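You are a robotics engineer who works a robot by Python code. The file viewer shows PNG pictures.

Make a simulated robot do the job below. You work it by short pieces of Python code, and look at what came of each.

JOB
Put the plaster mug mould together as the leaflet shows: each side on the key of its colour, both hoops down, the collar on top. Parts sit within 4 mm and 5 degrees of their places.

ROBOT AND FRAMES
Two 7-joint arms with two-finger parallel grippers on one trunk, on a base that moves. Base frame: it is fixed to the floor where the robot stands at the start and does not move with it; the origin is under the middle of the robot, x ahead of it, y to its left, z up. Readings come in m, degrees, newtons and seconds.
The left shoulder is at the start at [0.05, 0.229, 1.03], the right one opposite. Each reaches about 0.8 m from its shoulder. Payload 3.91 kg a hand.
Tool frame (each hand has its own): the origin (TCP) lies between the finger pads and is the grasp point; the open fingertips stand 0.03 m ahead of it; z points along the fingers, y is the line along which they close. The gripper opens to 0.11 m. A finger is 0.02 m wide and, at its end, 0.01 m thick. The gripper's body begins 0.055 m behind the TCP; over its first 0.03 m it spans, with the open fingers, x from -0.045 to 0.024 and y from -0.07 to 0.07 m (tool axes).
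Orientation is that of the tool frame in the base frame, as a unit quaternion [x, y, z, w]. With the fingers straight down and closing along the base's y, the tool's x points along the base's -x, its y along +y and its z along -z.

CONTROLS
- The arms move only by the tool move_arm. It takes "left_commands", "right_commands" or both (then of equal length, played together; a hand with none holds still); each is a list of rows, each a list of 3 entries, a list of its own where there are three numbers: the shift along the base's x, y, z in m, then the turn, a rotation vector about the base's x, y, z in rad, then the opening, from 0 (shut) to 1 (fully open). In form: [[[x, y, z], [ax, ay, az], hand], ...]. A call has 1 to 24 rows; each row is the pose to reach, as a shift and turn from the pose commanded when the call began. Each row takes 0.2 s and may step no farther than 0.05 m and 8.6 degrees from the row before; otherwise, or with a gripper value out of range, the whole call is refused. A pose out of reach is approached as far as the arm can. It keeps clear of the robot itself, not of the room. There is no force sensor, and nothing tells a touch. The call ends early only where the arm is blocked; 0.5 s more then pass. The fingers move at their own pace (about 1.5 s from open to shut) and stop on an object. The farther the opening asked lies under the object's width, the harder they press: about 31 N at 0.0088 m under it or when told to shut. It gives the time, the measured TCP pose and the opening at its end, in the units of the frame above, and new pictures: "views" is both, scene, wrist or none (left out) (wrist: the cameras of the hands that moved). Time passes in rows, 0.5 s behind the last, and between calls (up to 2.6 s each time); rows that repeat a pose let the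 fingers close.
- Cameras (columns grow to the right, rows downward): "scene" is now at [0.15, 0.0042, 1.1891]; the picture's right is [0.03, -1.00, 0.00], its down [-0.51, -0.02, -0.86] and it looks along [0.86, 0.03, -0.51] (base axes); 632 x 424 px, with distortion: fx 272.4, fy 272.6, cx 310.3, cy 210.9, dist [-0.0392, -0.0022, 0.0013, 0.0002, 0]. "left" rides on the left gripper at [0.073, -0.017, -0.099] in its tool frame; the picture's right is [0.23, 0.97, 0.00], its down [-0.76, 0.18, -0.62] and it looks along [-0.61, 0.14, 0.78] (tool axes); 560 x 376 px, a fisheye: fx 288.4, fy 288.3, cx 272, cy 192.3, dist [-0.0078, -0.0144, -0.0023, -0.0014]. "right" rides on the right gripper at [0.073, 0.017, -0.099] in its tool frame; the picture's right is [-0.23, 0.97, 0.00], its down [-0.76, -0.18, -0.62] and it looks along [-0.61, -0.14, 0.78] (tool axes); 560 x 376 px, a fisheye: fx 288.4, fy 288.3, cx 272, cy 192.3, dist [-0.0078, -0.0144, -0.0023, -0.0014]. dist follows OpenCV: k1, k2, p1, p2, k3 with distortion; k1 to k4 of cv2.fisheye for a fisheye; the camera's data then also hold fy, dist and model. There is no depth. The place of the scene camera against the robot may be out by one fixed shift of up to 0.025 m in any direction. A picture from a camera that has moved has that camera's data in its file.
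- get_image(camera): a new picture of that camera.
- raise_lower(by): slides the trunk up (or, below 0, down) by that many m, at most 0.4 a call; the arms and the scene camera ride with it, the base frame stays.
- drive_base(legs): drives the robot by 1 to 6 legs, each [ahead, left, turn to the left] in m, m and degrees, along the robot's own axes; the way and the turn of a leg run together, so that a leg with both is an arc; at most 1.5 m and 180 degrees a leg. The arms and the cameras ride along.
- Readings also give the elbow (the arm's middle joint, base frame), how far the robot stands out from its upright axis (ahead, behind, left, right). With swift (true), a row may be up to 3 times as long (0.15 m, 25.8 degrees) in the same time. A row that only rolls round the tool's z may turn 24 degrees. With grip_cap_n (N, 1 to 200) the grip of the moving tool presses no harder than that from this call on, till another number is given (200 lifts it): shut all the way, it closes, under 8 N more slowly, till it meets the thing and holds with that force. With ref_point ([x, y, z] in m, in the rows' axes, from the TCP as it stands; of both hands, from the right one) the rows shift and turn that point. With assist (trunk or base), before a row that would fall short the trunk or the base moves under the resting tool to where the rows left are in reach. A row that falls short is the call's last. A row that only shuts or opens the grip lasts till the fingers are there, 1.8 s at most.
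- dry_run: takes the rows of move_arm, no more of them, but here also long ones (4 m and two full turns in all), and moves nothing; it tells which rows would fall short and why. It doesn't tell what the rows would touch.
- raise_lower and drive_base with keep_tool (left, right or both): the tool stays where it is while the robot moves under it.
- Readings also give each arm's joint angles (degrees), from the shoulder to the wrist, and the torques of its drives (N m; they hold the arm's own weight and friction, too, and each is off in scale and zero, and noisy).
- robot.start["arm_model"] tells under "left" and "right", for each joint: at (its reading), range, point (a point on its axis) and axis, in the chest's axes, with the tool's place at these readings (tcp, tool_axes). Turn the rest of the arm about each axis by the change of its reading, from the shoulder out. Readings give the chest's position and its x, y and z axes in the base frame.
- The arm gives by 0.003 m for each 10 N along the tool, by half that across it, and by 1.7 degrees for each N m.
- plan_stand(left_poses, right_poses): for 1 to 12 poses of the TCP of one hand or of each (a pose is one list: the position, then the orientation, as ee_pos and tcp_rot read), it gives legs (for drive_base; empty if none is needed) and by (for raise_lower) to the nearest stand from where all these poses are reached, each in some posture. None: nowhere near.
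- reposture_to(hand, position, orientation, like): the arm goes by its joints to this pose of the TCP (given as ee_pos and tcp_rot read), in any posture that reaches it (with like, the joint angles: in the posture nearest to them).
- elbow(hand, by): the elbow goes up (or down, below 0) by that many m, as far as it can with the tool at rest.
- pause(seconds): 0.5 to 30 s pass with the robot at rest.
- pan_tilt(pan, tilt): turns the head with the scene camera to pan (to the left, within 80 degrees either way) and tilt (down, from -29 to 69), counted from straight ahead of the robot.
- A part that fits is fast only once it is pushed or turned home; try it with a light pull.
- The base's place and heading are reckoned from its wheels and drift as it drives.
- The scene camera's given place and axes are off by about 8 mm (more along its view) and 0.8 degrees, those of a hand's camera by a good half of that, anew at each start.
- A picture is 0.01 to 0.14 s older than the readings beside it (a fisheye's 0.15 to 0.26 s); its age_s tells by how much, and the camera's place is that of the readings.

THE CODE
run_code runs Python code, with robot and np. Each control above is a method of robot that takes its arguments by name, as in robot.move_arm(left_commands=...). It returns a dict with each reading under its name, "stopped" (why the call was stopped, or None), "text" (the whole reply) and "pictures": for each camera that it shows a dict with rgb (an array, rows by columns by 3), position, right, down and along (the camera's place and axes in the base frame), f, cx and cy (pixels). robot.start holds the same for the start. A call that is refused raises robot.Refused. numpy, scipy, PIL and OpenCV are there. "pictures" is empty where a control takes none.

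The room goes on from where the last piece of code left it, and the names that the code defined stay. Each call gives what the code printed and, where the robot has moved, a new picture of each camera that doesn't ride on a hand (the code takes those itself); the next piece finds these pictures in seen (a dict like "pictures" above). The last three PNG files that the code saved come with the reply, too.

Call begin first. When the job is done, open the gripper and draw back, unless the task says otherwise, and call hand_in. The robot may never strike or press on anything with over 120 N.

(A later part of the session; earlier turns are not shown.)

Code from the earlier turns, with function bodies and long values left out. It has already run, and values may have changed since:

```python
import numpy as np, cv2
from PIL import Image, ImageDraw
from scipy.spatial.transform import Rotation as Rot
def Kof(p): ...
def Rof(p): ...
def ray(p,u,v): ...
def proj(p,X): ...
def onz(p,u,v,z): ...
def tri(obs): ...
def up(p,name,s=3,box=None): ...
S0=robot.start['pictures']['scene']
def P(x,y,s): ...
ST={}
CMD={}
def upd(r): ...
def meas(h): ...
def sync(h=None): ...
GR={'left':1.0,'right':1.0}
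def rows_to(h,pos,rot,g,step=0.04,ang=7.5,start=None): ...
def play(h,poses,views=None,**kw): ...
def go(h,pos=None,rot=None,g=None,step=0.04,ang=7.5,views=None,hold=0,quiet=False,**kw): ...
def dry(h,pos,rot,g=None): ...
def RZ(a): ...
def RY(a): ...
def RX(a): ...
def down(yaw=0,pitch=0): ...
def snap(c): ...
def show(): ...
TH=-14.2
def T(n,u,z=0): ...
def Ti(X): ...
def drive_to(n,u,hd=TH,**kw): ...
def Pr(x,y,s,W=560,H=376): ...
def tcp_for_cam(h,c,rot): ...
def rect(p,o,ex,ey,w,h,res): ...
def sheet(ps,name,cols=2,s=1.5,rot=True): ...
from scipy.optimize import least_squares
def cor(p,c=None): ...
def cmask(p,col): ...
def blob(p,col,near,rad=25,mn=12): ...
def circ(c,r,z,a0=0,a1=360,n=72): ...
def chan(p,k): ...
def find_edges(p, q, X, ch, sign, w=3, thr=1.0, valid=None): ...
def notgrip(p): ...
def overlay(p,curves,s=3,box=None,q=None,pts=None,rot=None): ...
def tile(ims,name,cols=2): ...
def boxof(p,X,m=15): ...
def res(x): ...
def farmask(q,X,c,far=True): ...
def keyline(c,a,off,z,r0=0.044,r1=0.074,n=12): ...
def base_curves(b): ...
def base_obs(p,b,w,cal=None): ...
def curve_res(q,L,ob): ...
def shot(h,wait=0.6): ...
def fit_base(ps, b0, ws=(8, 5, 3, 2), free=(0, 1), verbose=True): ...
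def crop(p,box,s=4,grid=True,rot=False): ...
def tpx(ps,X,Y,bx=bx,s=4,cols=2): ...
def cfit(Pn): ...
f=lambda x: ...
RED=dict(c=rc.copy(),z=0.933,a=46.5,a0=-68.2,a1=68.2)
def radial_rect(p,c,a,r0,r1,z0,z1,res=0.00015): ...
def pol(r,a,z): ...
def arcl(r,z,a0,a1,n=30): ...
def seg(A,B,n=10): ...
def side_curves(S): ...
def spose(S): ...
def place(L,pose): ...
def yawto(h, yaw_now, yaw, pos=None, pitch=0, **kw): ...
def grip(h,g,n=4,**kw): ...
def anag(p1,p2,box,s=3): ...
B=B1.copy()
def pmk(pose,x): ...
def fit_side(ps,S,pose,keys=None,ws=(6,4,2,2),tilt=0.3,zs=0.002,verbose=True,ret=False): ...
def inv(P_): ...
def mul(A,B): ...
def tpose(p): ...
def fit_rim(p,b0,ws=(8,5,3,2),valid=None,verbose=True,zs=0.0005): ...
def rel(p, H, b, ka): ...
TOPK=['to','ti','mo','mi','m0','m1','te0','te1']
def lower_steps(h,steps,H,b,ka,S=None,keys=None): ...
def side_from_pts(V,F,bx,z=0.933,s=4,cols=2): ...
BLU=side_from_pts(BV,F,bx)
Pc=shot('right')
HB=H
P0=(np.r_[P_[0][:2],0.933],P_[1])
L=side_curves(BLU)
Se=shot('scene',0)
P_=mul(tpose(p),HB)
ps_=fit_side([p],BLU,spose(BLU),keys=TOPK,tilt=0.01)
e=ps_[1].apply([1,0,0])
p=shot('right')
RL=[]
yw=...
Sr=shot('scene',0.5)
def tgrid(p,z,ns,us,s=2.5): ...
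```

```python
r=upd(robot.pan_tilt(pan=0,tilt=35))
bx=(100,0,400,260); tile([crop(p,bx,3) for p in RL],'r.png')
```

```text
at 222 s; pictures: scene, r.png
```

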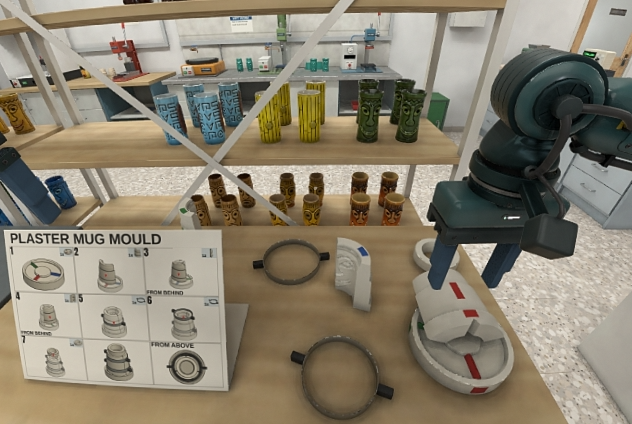

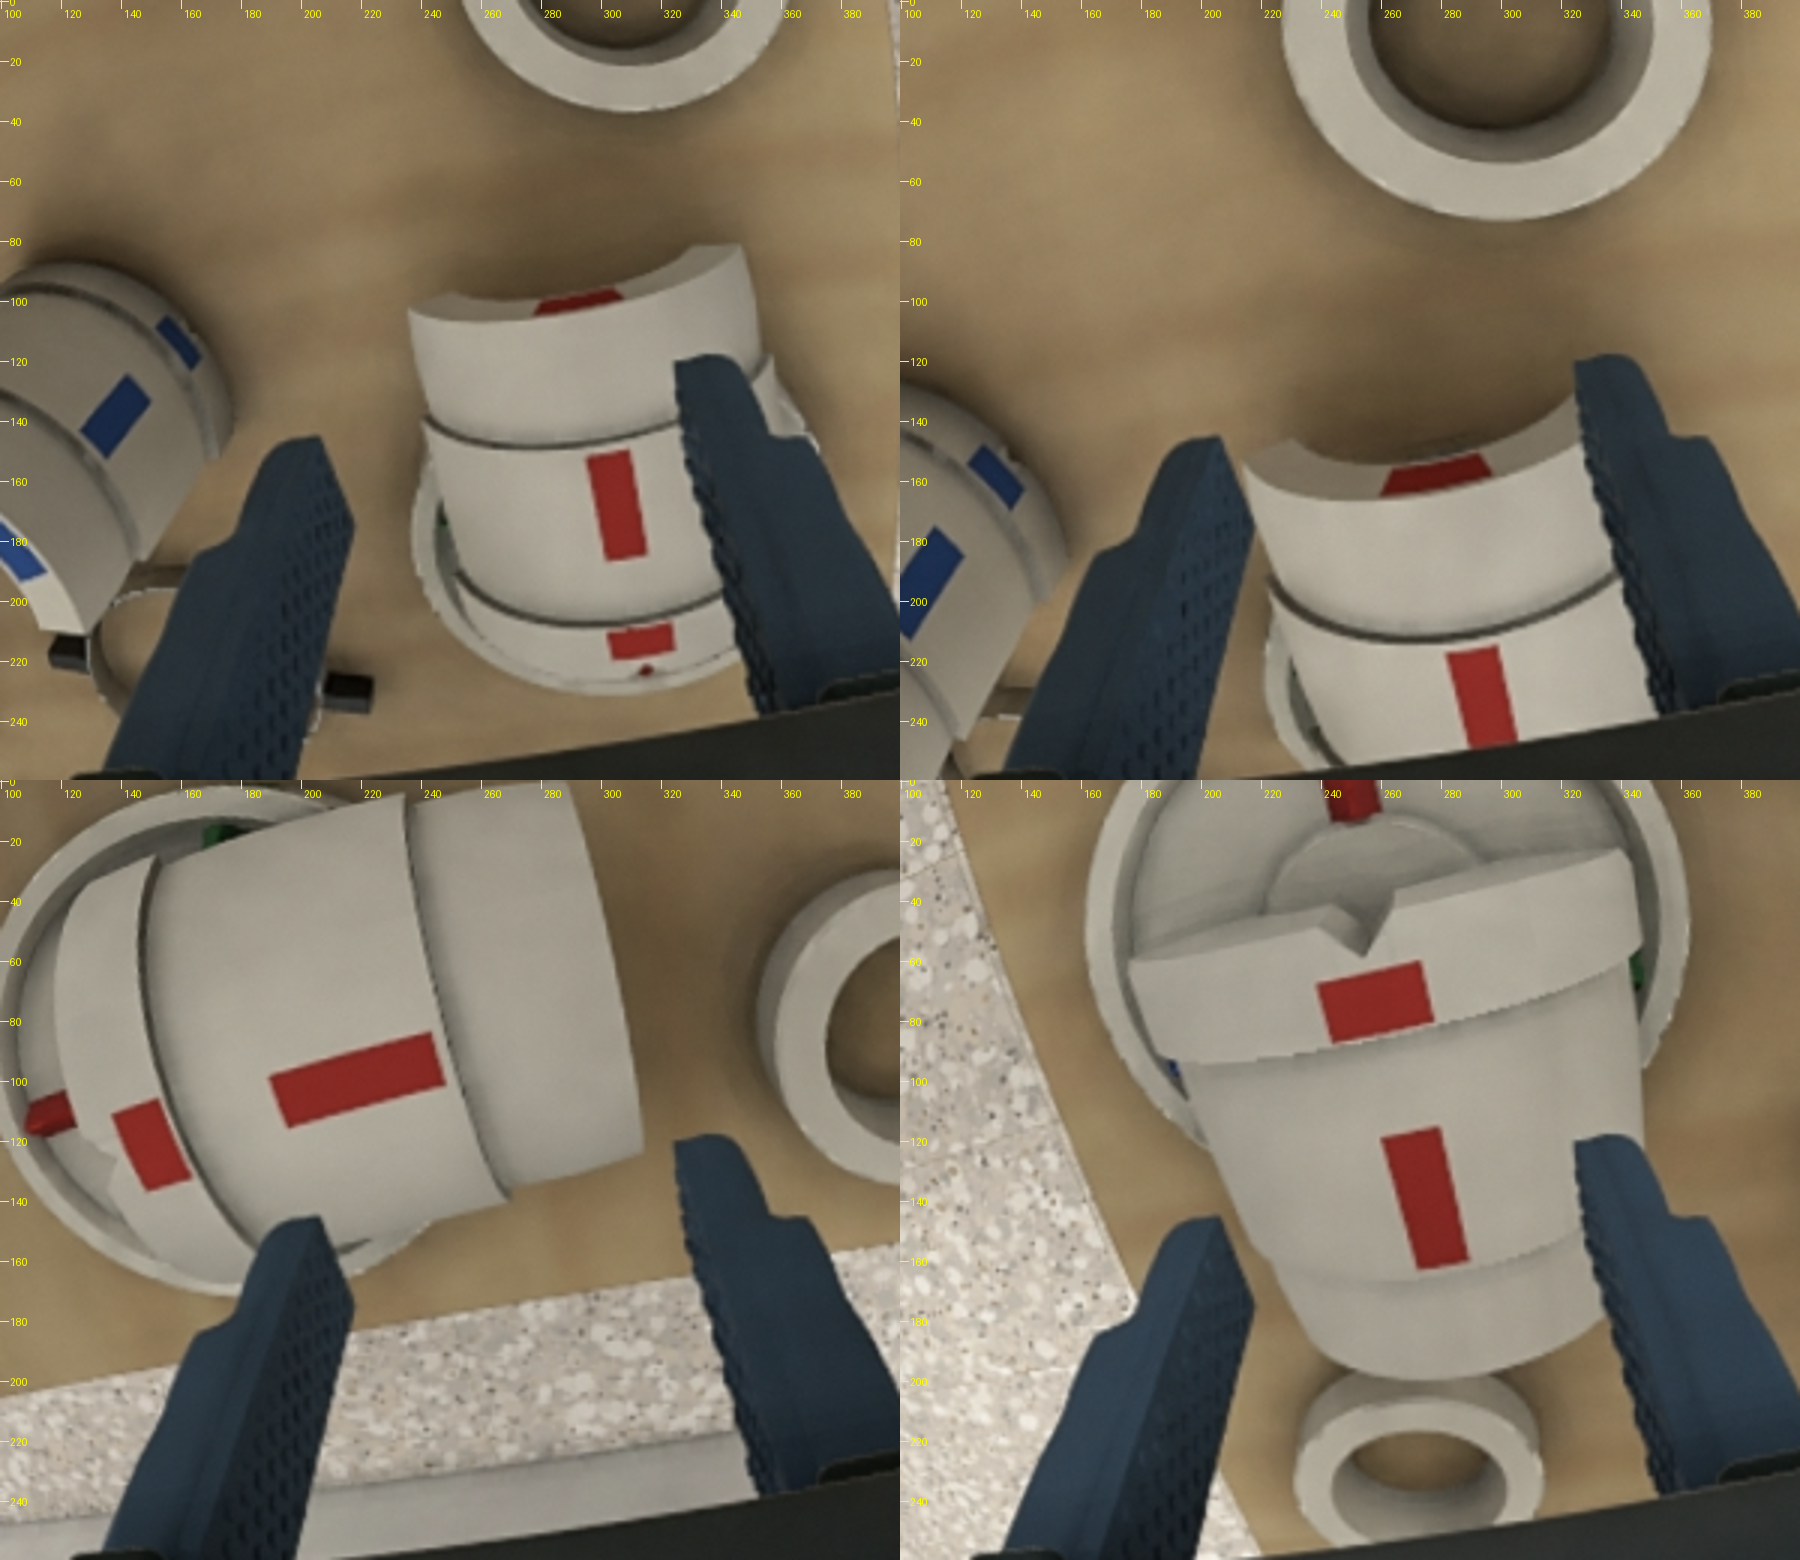

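```python
def rr(z): return 0.0727+( -z-0.045)/(0.077)*0.0038+0.0003
def mpt(k,g):
    A=68.2
    tab={'o0':pol(.066,-A,0),'o1':pol(.066,A,0),'i0':pol(.048,-A,0),'i1':pol(.048,A,0),'mo0':pol(.0638,-13.7,0),'mo1':pol(.0638,13.7,0),'mi0':pol(.0502,-13.7,0),'mi1':pol(.0502,13.7,0),
     'lu0':pol(.0727,-A,-.045),'ll0':pol(.081,-A,-.122),'f0':pol(.0795,-A,-.15),'f1':pol(.0795,A,-.15),'lu1':pol(.0727,A,-.045),'ll1':pol(.081,A,-.122)}
    if k in tab: return tab[k]
    sg=-1 if k[2]=='0' else 1
    if k[0]=='M': z=g[0] if k[1]=='t' else g[1]; return np.array([rr(z),sg*g[2],z])
    z=g[3] if k[1]=='t' else g[4]; return np.array([0.0808,sg*g[5],z])
F=dict(o0=[(408,310),(1243,462)],i0=[(453,291),(1294,438)],o1=[(741,244)],i1=[(694,245)],mo0=[(1379,495)],mo1=[(1493,474)],mi0=[(1392,467)],mi1=[(1480,453)],
lu0=[(421,422),(404,793)],ll0=[(155,855),(1641,945)],f0=[(1620,848)],f1=[(1130,960)],
Mt0=[(586,455),(431,1031),(1469,1260),(1446,653)],Mt1=[(629,449),(446,1084),(1418,1270),(1497,645)],Mb0=[(606,562),(269,1076),(1439,1126)],Mb1=[(647,554),(288,1129),(1381,1138)],
Lt0=[(158,1098),(1434,1021),(607,633)],Lt1=[(192,1178),(1333,1043),(672,622)],Lb0=[(112,1114),(1421,960),(611,660)],Lb1=[(148,1191),(1317,984),(675,650)])
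ob=[(k,tpx(RL,*a,bx=bx,s=3)) for k,v in F.items() for a in v]
P0=(T(0.94,0.01,0.815),RZ(TH)*Rot.from_matrix(np.array([[0,0,1],[0,-1,0],[1,0,0]]).T))
f=lambda x: np.concatenate([proj(o[0],place([mpt(k,x[6:])],pmk(P0,x))[0])[0]-o[1:] for k,o in ob])
s=least_squares(f,np.r_[np.zeros(6),-0.05,-0.09,0.006,-0.124,-0.136,0.01],loss='soft_l1',x_scale=1e-3); MG=s.x[6:]
PL=pmk(P0,s.x); print('rms',np.std(s.fun),MG); print('origin',Ti(PL[0]),'axes (table)',(RZ(-TH)*PL[1]).as_matrix().T)
for k,X in dict(crown_top=pol(.054,0,0),in_crown=pol(.041,0,-.008),piv0=pol(.041,-68.2,-.15),piv1=pol(.041,68.2,-.15),tip0=pol(.041,-68.2,0),tip1=pol(.041,68.2,0)).items(): print(k,Ti(place([X],PL)[0]))
for p in RL[2:]: fit_rim(p,B)
print(Ti(np.r_[B[:2],0]))
tile([overlay(p,place(side_curves(RED),PL)+base_curves(B)[:1],3,bx,rot=False) for p in RL],'r.png')
```

```text
rms 0.9477550918240055 [-0.0484 -0.0918  0.0076 -0.1214 -0.1367  0.0125]
origin [0.9313 0.0048 0.8083] axes (table) [[-0.0192  0.0045  0.9998]
 [-0.0024 -1.      0.0045]
 [ 0.9998 -0.0023  0.0192]]
crown_top [0.9303 0.005  0.8623]
in_crown [0.9225 0.005  0.8492]
piv0 [0.7812 0.0433 0.8205]
piv1 [ 0.781  -0.0329  0.8208]
tip0 [0.9311 0.0429 0.8234]
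tip1 [ 0.931  -0.0332  0.8237]
rim shift mm [ 1.9559 -1.1831 -1.448 ] n 99 med 0.05
rim shift mm [ 0.6127 -2.6616 -0.3223] n 75 med 0.09
[0.7948 0.008  0.    ]
at 222 s; pictures: r.png
```

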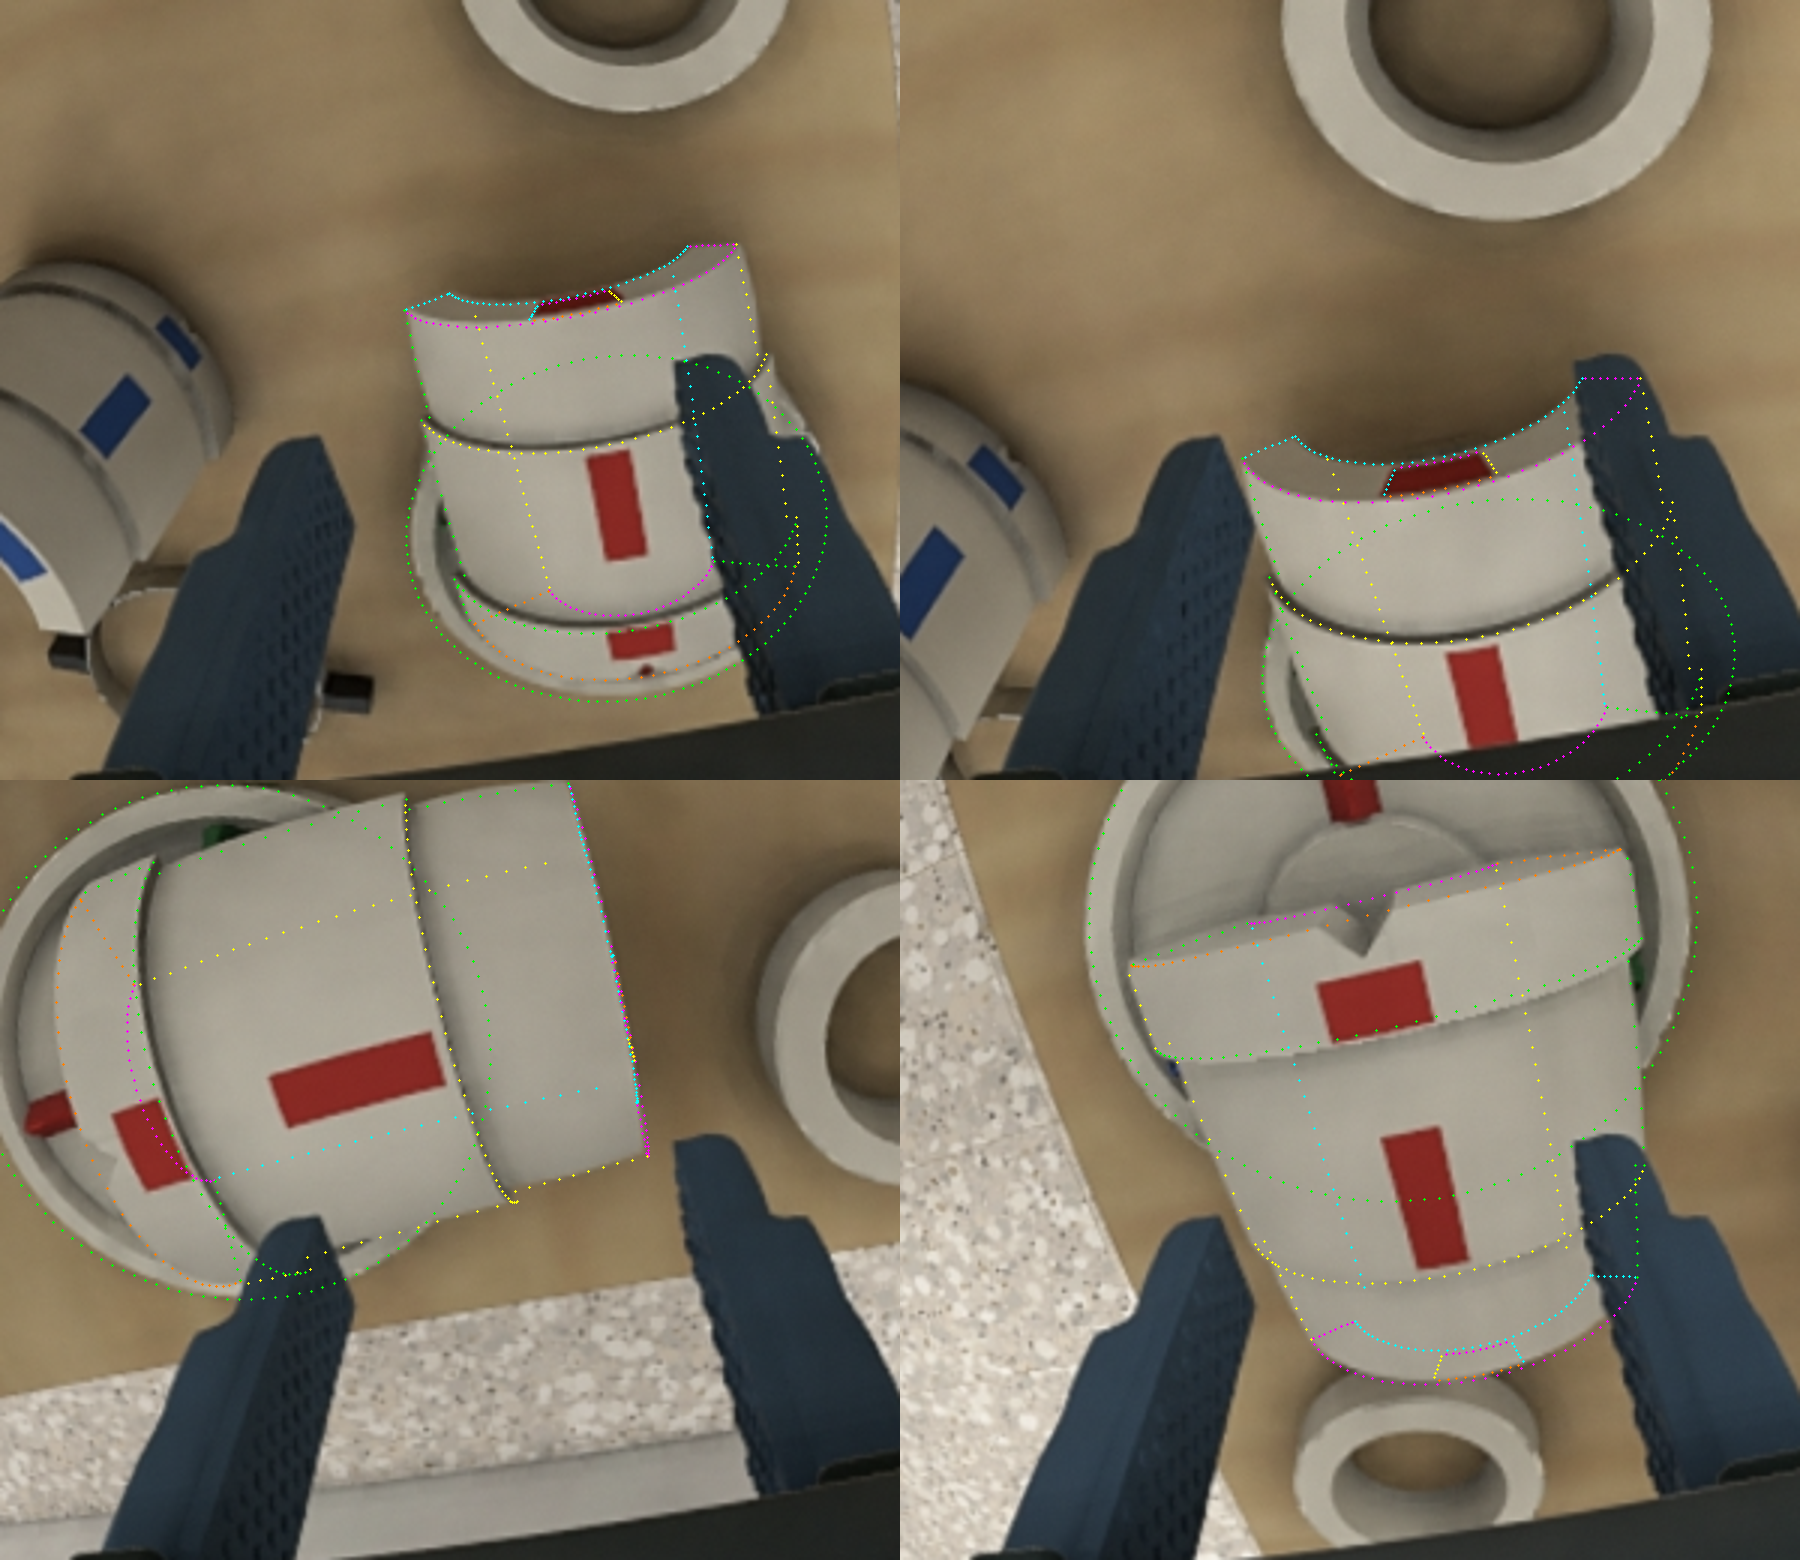

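```python
go('right',T(0.72,0.12,1.13),quiet=True)
go('left',T(0.72,0.52,1.18),down(TH,15),quiet=True)
show()
r=drive_to(0.12,0.30); r=drive_to(0.12,0.10)
r=upd(robot.pan_tilt(pan=80,tilt=25)); Sl=shot('scene',0.5); r=upd(robot.pan_tilt(pan=0,tilt=35))
tgrid(Sl,0,np.arange(-1.0,1.0,0.2),np.arange(0.2,2,0.2),2).save('s.png')
```

```text
time_s 223.7
left_ee_pos [0.8255, 0.3285, 1.18]
left_tcp_rot [0.122, 0.984, -0.016, 0.129]
left_grip_width 0.1099
left_joint angles [111.4, 60.0, -74.8, 128.3, 105.6, -104.1, 70.8]
left_elbow [0.7547, 0.6223, 1.2596]
right_ee_pos [0.7266, -0.0628, 1.131]
right_tcp_rot [0.124, 0.992, -0.001, 0.001]
right_grip_width 0.0575
right_joint angles [102.7, 50.5, -77.6, 122.4, -70.9, 104.1, -104.9]
right_elbow [0.5718, -0.3062, 1.2425]
robot x, y, heading [0.4315, 0.2048, -14.3]
stands out [0.394, 0.295, 0.551, 0.52]
chest position [0.4342, 0.1999, 1.1923]
trunk travel left (down, up) [-0.411, 0.092]
head pan, tilt [-0.1, 35.1]
drove [[-0.2480686715766214, -0.0048255133040963636, 0]] None now n,u [0.1279 0.2953] -13.9
drove [[-0.008892637501668943, -0.1952461051318431, 0]] None now n,u [0.1154 0.1017] -14.4
at 233 s; pictures: scene, tmp.png, s.png
```

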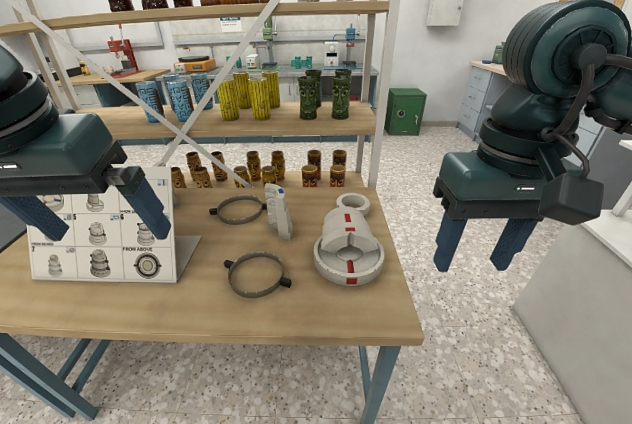

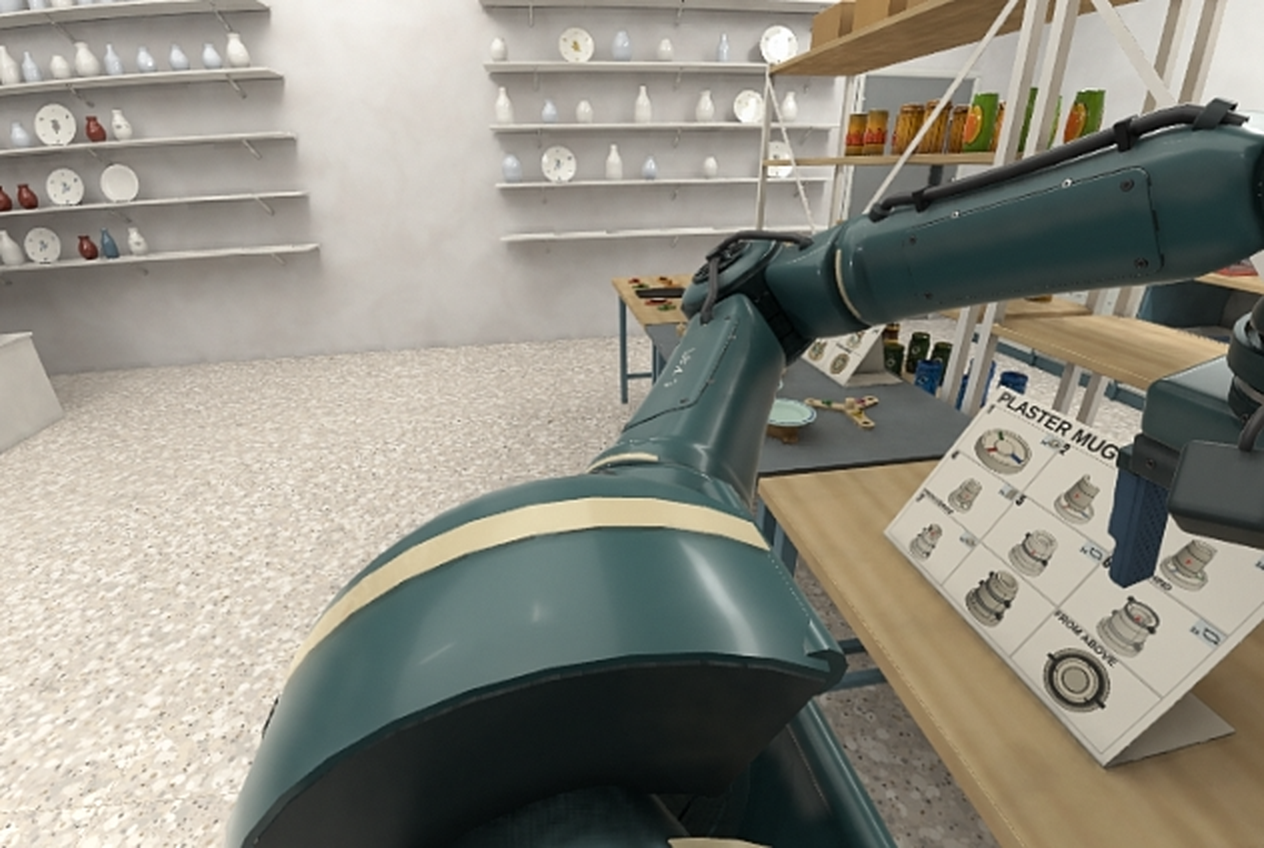

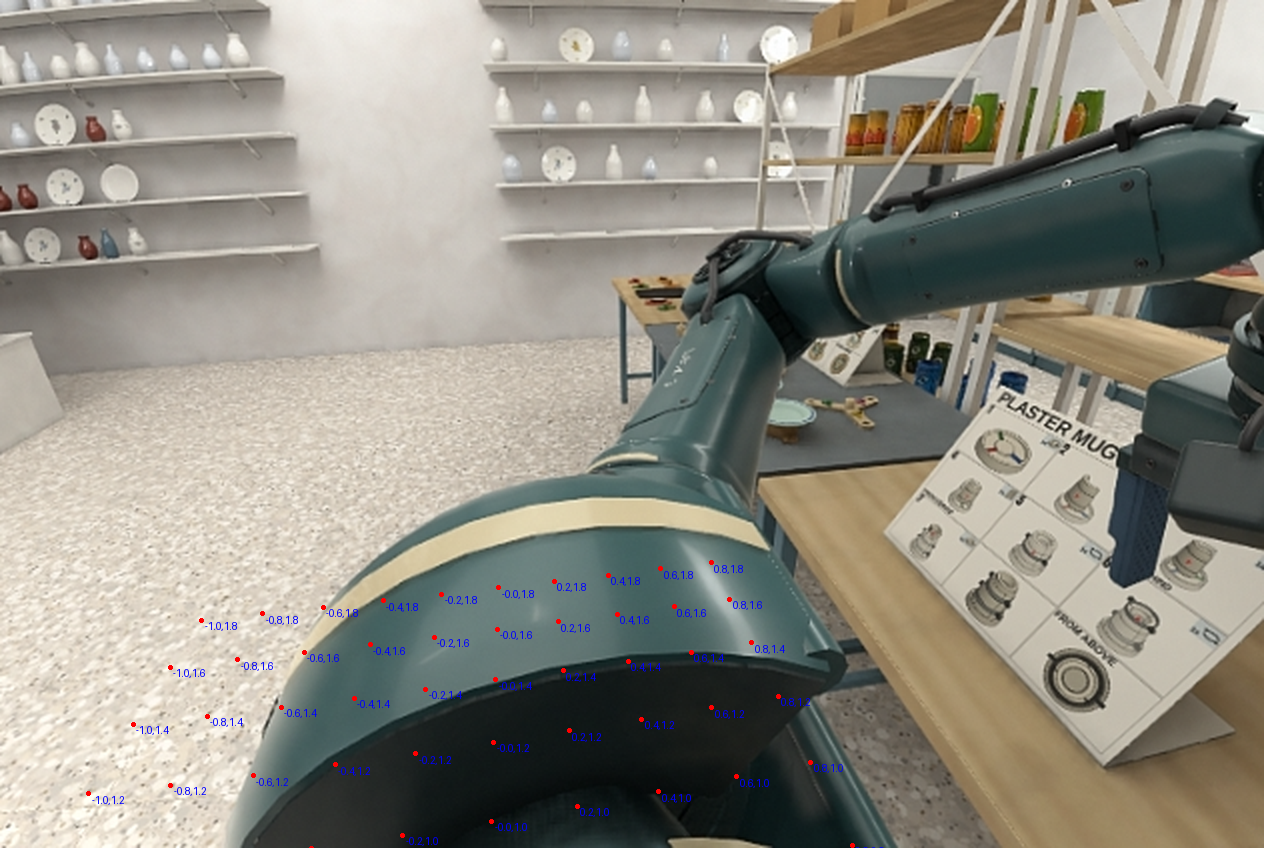

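```python
Se=shot('scene',0.5)
for uv in[(512,305),(560,375),(590,420)]: print('display foot',Ti(onz(Se,*uv,0)))
print('table corner',Ti(onz(Se,422,335,0.783)),'leg',Ti(tri([(Se,385,345),(S0,*P(1280,900,3))])[0]))
r=upd(robot.drive_base(legs=[[0,0,90]])); sync()
r=drive_to(0.12,-0.42,hd=TH+90); show()
r=upd(robot.pan_tilt(pan=-45,tilt=33)); Sl=shot('scene',0.5)
```

```text
display foot [ 1.2152 -1.0816  0.    ]
display foot [ 0.8172 -1.0876  0.    ]
display foot [ 0.6243 -1.0928  0.    ]
table corner [ 0.5882 -0.1431  0.783 ] leg [ 0.5939 -0.078   0.7353]
drove [[-0.5186448820854264, 0.004913322101134275, 0]] None now n,u [ 0.1149 -0.4177] 76.3
time_s 240.8
left_ee_pos [-0.1224, -0.0439, 1.1811]
left_tcp_rot [-0.614, 0.778, 0.081, 0.103]
left_grip_width 0.1099
left_joint angles [111.3, 60.1, -74.8, 128.1, 105.7, -104.0, 70.5]
left_elbow [-0.4157, -0.1197, 1.258]
right_ee_pos [0.2683, -0.1362, 1.1312]
right_tcp_rot [-0.618, 0.786, 0.001, 0.002]
right_grip_width 0.0575
right_joint angles [102.7, 50.5, -77.6, 122.4, -70.9, 104.0, -104.8]
right_elbow [0.5133, -0.2908, 1.2414]
robot x, y, heading [0.0089, -0.4331, 76.3]
stands out [0.393, 0.295, 0.551, 0.52]
chest position [0.0115, -0.4335, 1.1913]
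trunk travel left (down, up) [-0.411, 0.092]
head pan, tilt [0.0, 35.1]
at 243 s; pictures: scene
```

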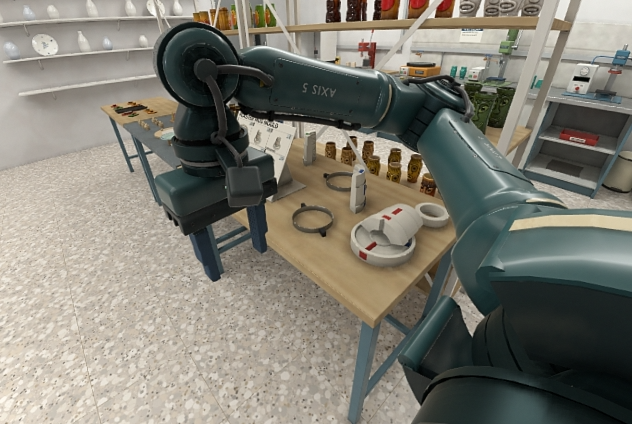

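```python
r=upd(robot.pan_tilt(pan=-20,tilt=35))
r=drive_to(0.62,-0.40,hd=TH+90); show()
def tilt_rot(th,cam=+1):
    # fingers point toward -n, th degrees under the horizontal; cam=+1: camera on the +u side
    z=T(-np.cos(np.radians(th)),0,-np.sin(np.radians(th))); x=T(0,cam,0); y=np.cross(z,x)
    return Rot.from_matrix(np.array([x,y,z]).T)
def dryseq(h,poses):
    p0,r0=CMD[h]
    r=robot.dry_run(**{h+'_commands':[[list(map(float,np.array(p)-p0)),list(map(float,(q*r0.inv()).as_rotvec())),GR[h]] for p,q in poses]}); print(r['text'])
dryseq('right',[(T(0.9,0.0,1.0),tilt_rot(90,-1)),(T(0.96,0.005,0.93),tilt_rot(35,-1)),(T(0.90,0.005,0.86),tilt_rot(35,-1)),(T(0.87,0.005,0.94),tilt_rot(35,-1)),(T(0.74,0.005,0.96),tilt_rot(90,-1))])
```

```text
drove [[0.013663462784335346, -0.5051696546130118, 0]] stopped in leg 1: the robot was blocked (the scanner: something stands in the base's way); the commanded pose is now the measured one now n,u [ 0.522  -0.4018] 76.8
time_s 252.2
left_ee_pos [0.272, -0.128, 1.1803]
left_tcp_rot [-0.615, 0.778, 0.08, 0.104]
left_grip_width 0.1099
left_joint angles [111.3, 60.1, -74.8, 128.1, 105.7, -104.0, 70.5]
left_elbow [-0.0188, -0.2038, 1.2582]
right_ee_pos [0.6645, -0.2199, 1.1303]
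right_tcp_rot [-0.619, 0.785, 0.001, 0.002]
right_grip_width 0.0575
right_joint angles [102.7, 50.5, -77.6, 122.4, -70.9, 104.0, -104.8]
right_elbow [0.9117, -0.3737, 1.2401]
robot x, y, heading [0.4075, -0.5176, 76.8]
stands out [0.394, 0.295, 0.551, 0.519]
chest position [0.4081, -0.5172, 1.1914]
trunk travel left (down, up) [-0.411, 0.092]
head pan, tilt [-20.0, 35.0]
right hand would fall short: row 2, 3, 4 (row 2: joint 7 at its end (1 is at the shoulder); short by 0.048 m and 29.0 degrees; another posture of the arm reaches the last pose; with assist the robot looks for a place from which the rows are in reach)
at 252 s; pictures: scene
```

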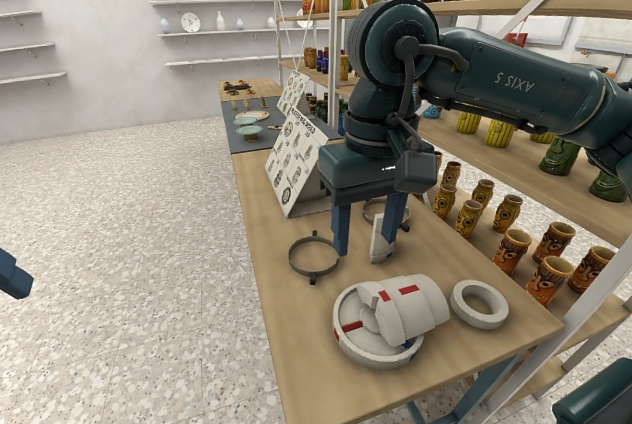

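```python
yw=76.4
yawto('right',yw,TH+90-180,pos=T(0.86,0.0,1.06)); yw=TH-90
dryseq('right',[(T(0.95,0.0,1.0),tilt_rot(70,1)),(T(0.97,0.005,0.92),tilt_rot(35,1)),(T(0.90,0.005,0.86),tilt_rot(35,1)),(T(0.87,0.005,0.94),tilt_rot(35,1)),(T(0.81,0.005,0.97),tilt_rot(62,1)),(T(0.74,0.005,0.96),tilt_rot(90,1))]); show()
```

```text
right at [ 0.8331 -0.2112  1.0605] err [-0.623  -0.2356  0.5   ] j [98.4, 73.2, -89.0, 113.1, -84.2, 97.6, 40.7]
every row is in reach
time_s 258.3
left_ee_pos [0.272, -0.128, 1.1803]
left_tcp_rot [-0.615, 0.778, 0.08, 0.104]
left_grip_width 0.1099
left_joint angles [111.1, 60.3, -74.9, 128.4, 105.4, -103.8, 70.6]
left_elbow [-0.0213, -0.2052, 1.2612]
right_ee_pos [0.8331, -0.2112, 1.0605]
right_tcp_rot [0.787, 0.616, 0.0, 0.003]
right_grip_width 0.0575
right_joint angles [98.4, 73.2, -89.0, 113.1, -84.2, 97.6, 40.7]
right_elbow [0.95, -0.4877, 1.2092]
robot x, y, heading [0.4075, -0.5176, 76.8]
stands out [0.497, 0.295, 0.551, 0.582]
chest position [0.4078, -0.5175, 1.1944]
trunk travel left (down, up) [-0.411, 0.092]
head pan, tilt [-20.0, 35.0]
at 258 s; pictures: scene
```

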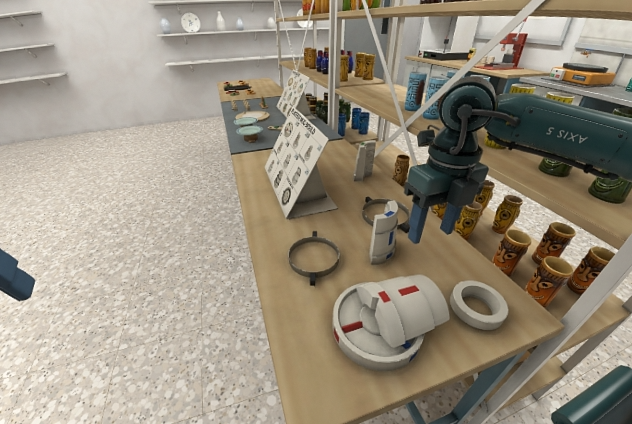

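```python
def mark_curves():
    L=[]
    for t in 'ML':
        c=[mpt(t+k,MG) for k in('t0','t1','b1','b0')]
        for i in range(4): L.append(seg(c[i]*0.85+c[(i+1)%4]*0.15,c[i]*0.15+c[(i+1)%4]*0.85,6))
    return L
def fit_marks(ps,pose,ws=(8,5,3,2),prior=(0.02,0.02,0.002,0.01,0.01,0.05),extra=(),S=RED,verbose=True):
    L=mark_curves()+[side_curves(S)[k] for k in extra]; x=np.zeros(6); NG=[notgrip(p) for p in ps]
    for w in ws:
        O=[[(j,)+find_edges(p,cor(p),X,'S',0,w,8,ng) for j,X in enumerate(place(L,pmk(pose,x)))] for p,ng in zip(ps,NG)]
        f=lambda x: np.concatenate([curve_res(cor(p),place(L,pmk(pose,x)),o) for p,o in zip(ps,O)]+[x/np.array(prior)])
        s=least_squares(f,x,loss='soft_l1',f_scale=0.7,x_scale=[1e-3]*3+[1e-2]*3); x=s.x
    if verbose: print('marks d mm',x[:3]*1000,'deg',np.degrees(x[3:]).round(2),'n',len(s.fun),'med',np.median(abs(s.fun)).round(2))
    return pmk(pose,x)
RM=[]
for n,u,z in[(0.84,0.0,1.0),(0.87,-0.02,0.96)]:
    go('right',T(n,u,z),down(yw),g=0.085/0.11); RM.append(shot('right'))
tile([overlay(p,place(side_curves(RED),PL)+base_curves(B)[:1]+place(mark_curves(),PL),3,(100,0,420,260)) for p in RM],'r.png')
```

```text
right at [ 0.8133 -0.2051  1.0018] err mm [-1.0341  0.9582  1.8   ] rot err [0.09 0.07 0.39] w 0.0846 t 259.3
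right at [ 0.838  -0.2321  0.9605] err mm [-0.5113  0.7063  0.5   ] rot err [0.11 0.23 0.39] w 0.0846 t 260.7
at 261 s; pictures: scene, r.png
```

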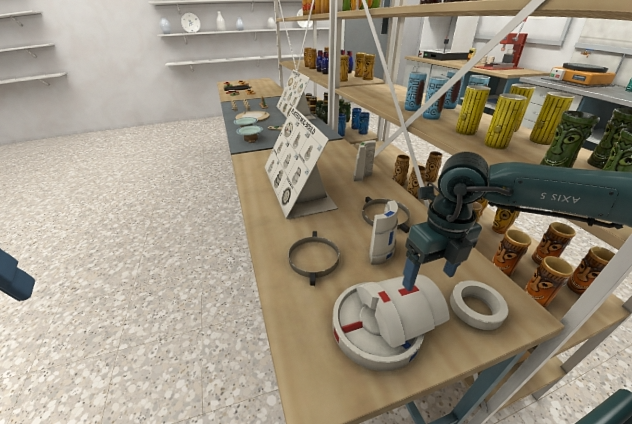

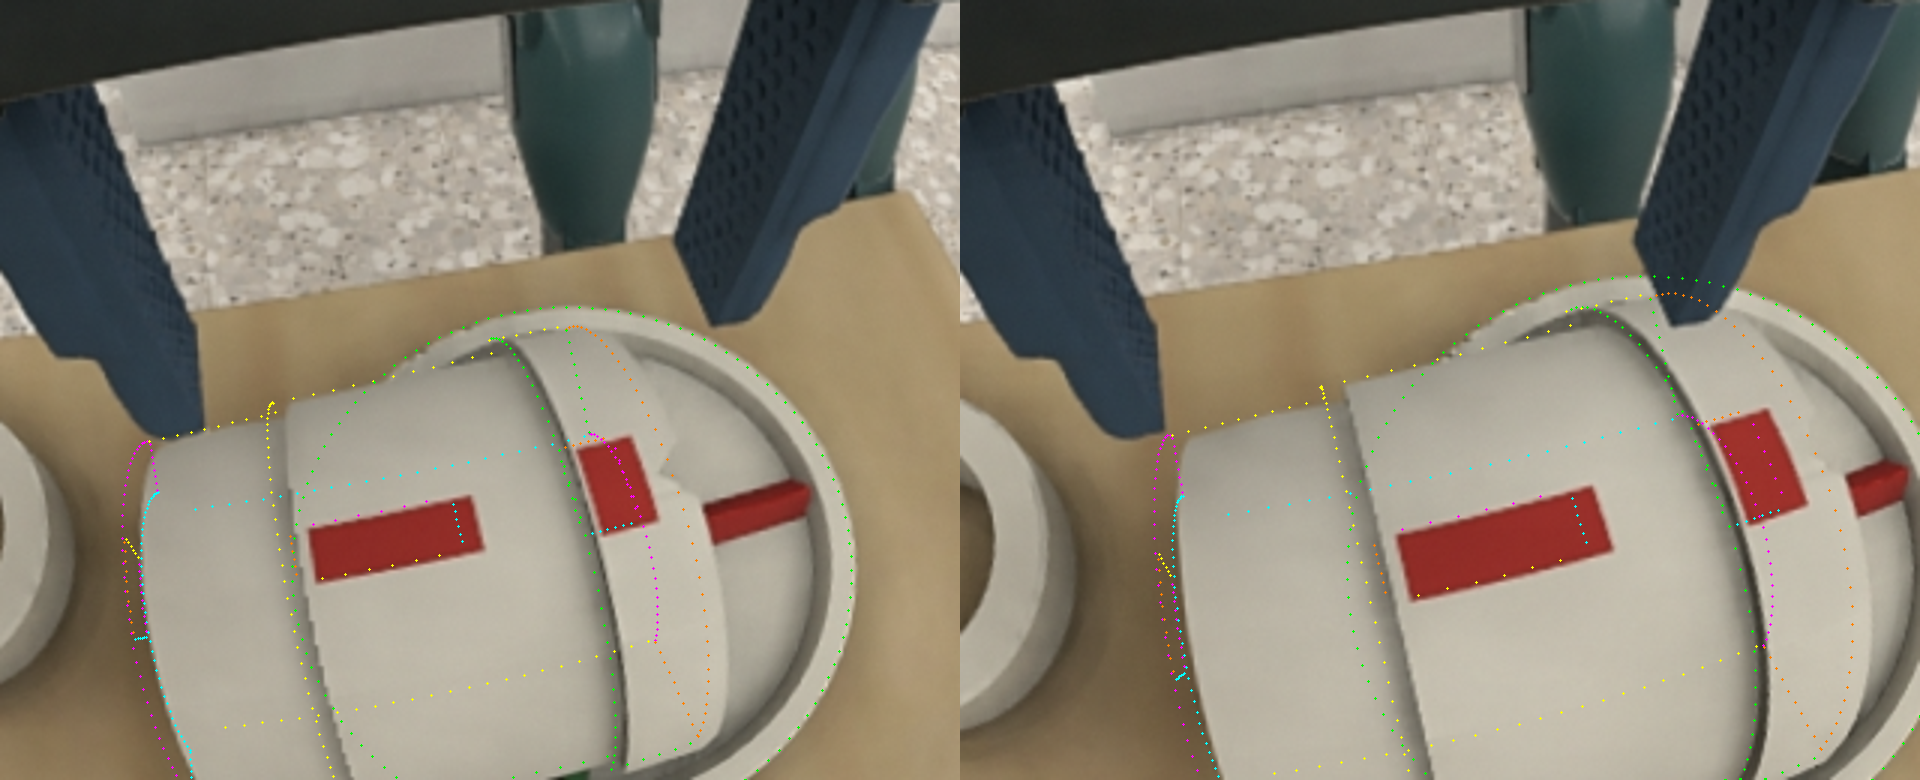

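```python
xs=[fit_rim(p,B) for p in RM]; B2=B.copy(); B2[:2]+=np.mean(xs,0)[:2]
PL2=fit_marks(RM,(PL[0]+T(-0.004,0),PL[1]),extra=['to'])
print('origin',Ti(PL2[0]),'axes (table)',(RZ(-TH)*PL2[1]).as_matrix().T,'base',Ti(np.r_[B2[:2],0]))
ax=PL2[1].apply([0,0,1]); ax[2]=0; ax/=np.linalg.norm(ax); lat=np.cross([0,0,1],ax); UP=np.array([0,0,1.])
def trot(th):
    z=-np.cos(np.radians(th))*ax-np.sin(np.radians(th))*UP; y=np.cross(z,lat); return Rot.from_matrix(np.array([lat,y,z]).T)
def tdirs(th): t=np.radians(th); return -np.cos(t)*ax-np.sin(t)*UP, -np.sin(t)*ax+np.cos(t)*UP
EB=place([np.array([0.0398,0,-0.008])],PL2)[0]; print('edge',Ti(EB))
zt,yu=tdirs(35)
def tcp_from_edge(E,th,w,gap,ins): 
    zt,yu=tdirs(th); return E-gap*yu+ins*zt-0.03*zt+w/2*yu
pre=tcp_from_edge(EB,35,0.085,0.005,-0.022); print(Ti(pre))
go('right',T(0.93,0.005,0.99),trot(70))
go('right',pre+[0,0,0.06],trot(35),step=0.025)
go('right',pre,trot(35),step=0.015)
p=shot('right'); Se=shot('scene',0); show()
PL3=fit_marks([p],PL2,extra=['to','mo','mi','m0','m1'],ws=(4,3,2))
tile([overlay(p,place(side_curves(RED),PL2)+place(mark_curves(),PL2),3,(100,0,420,280)),crop(Se,(320,180,540,380),4,False)],'r.png')
```

```text
rim shift mm [-2.4629  0.421  -0.9826] n 101 med 0.08
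rim shift mm [-2.2175  0.0407 -1.2098] n 88 med 0.06
marks d mm [-1.3153  1.7044 -0.6092] deg [ 0.78  0.41 -0.46] n 152 med 0.11
origin [0.9256 0.0061 0.8077] axes (table) [[-0.009  -0.0068  0.9999]
 [-0.0104 -0.9999 -0.0069]
 [ 0.9999 -0.0105  0.0089]] base [0.7925 0.0076 0.    ]
edge [0.9173 0.0059 0.8474]
[0.9384 0.0057 0.908 ]
right at [ 0.9021 -0.2232  0.9907] err mm [-0.7107  0.0886  0.7   ] rot err [ 0.19  0.03 -0.09] w 0.0846 t 262.3
right at [ 0.9105 -0.2246  0.9685] err mm [-0.5994  0.0598  0.5116] rot err [-0.05  0.07 -0.1 ] w 0.0846 t 263.8
right at [ 0.9105 -0.2238  0.9093] err mm [-0.5994  0.8598  1.3116] rot err [-0.05  0.07 -0.1 ] w 0.0846 t 264.9
time_s 265.5
left_ee_pos [0.272, -0.128, 1.1803]
left_tcp_rot [-0.615, 0.778, 0.08, 0.104]
left_grip_width 0.1099
left_joint angles [111.1, 60.3, -74.9, 128.4, 105.4, -103.8, 70.6]
left_elbow [-0.0213, -0.2052, 1.2612]
right_ee_pos [0.9105, -0.2238, 0.9093]
right_tcp_rot [0.703, 0.54, -0.281, -0.366]
right_grip_width 0.0846
right_joint angles [65.9, 76.2, -93.5, 70.0, -29.8, 78.8, -25.6]
right_elbow [0.9514, -0.5086, 1.1511]
robot x, y, heading [0.4075, -0.5176, 76.8]
stands out [0.5, 0.295, 0.551, 0.632]
chest position [0.4078, -0.5175, 1.1944]
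trunk travel left (down, up) [-0.414, 0.089]
head pan, tilt [-20.0, 35.0]
marks d mm [ 4.3382 -1.7081 -1.2301] deg [ 0.17  0.03 -0.26] n 83 med 0.24
at 266 s; pictures: scene, r.png
```

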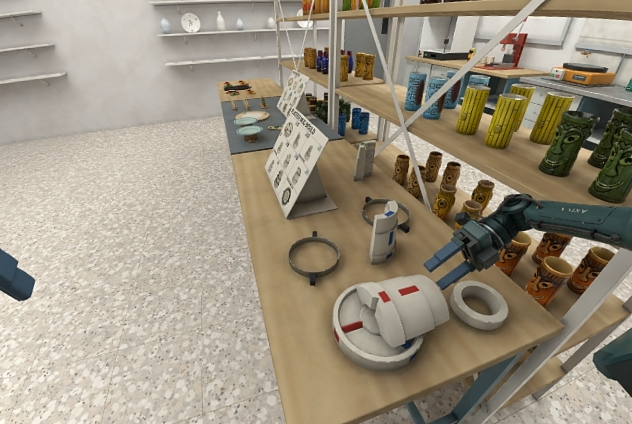

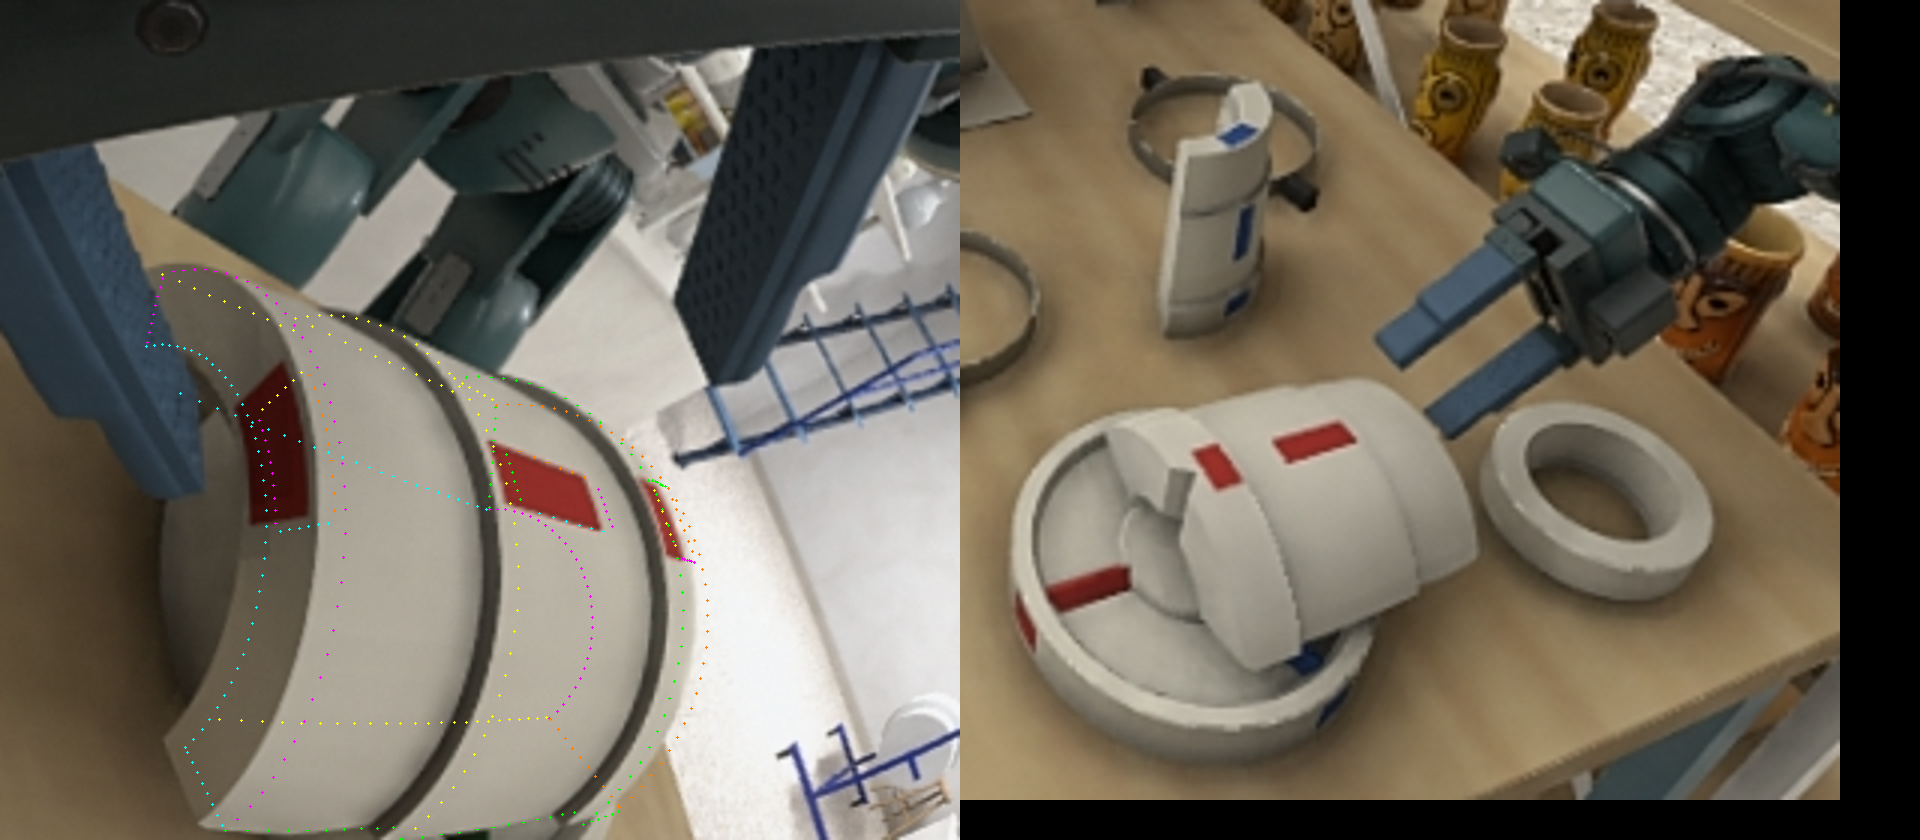

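```python
def finger_curves(w):
    L=[]
    for sg in(1,-1):
        y=sg*w/2
        L.append(np.r_[seg([.01,y,-.05],[.01,y,.03],20),seg([.01,y,.03],[-.01,y,.03],8),seg([-.01,y,.03],[-.01,y,-.05],20),seg([.01,y,.03],[.01,y+sg*.01,.03],5)])
    return L
PL3=fit_marks([p],PL3,extra=['to','mo','mi','m0','m1'],ws=(4,3,2),prior=(0.02,0.02,0.01,0.01,0.01,0.05))
print('origin',Ti(PL3[0]),'axes (table)',(RZ(-TH)*PL3[1]).as_matrix().T); print(tpose(p)[0],meas('right')[0])
overlay(p,place(side_curves(RED),PL3)+place(mark_curves(),PL3)+place(finger_curves(ST['right_grip_width']),tpose(p)),4,(100,0,440,280)).save('r.png')
```

```text
marks d mm [-0.209   0.0571 -0.1455] deg [ 0.12  0.02 -0.06] n 83 med 0.22
origin [0.9301 0.0055 0.8063] axes (table) [[-0.0069 -0.0114  0.9999]
 [-0.016  -0.9998 -0.0115]
 [ 0.9998 -0.0161  0.0067]]
[ 0.9116 -0.2249  0.9079] [ 0.9105 -0.2238  0.9093]
at 266 s; pictures: r.png
```

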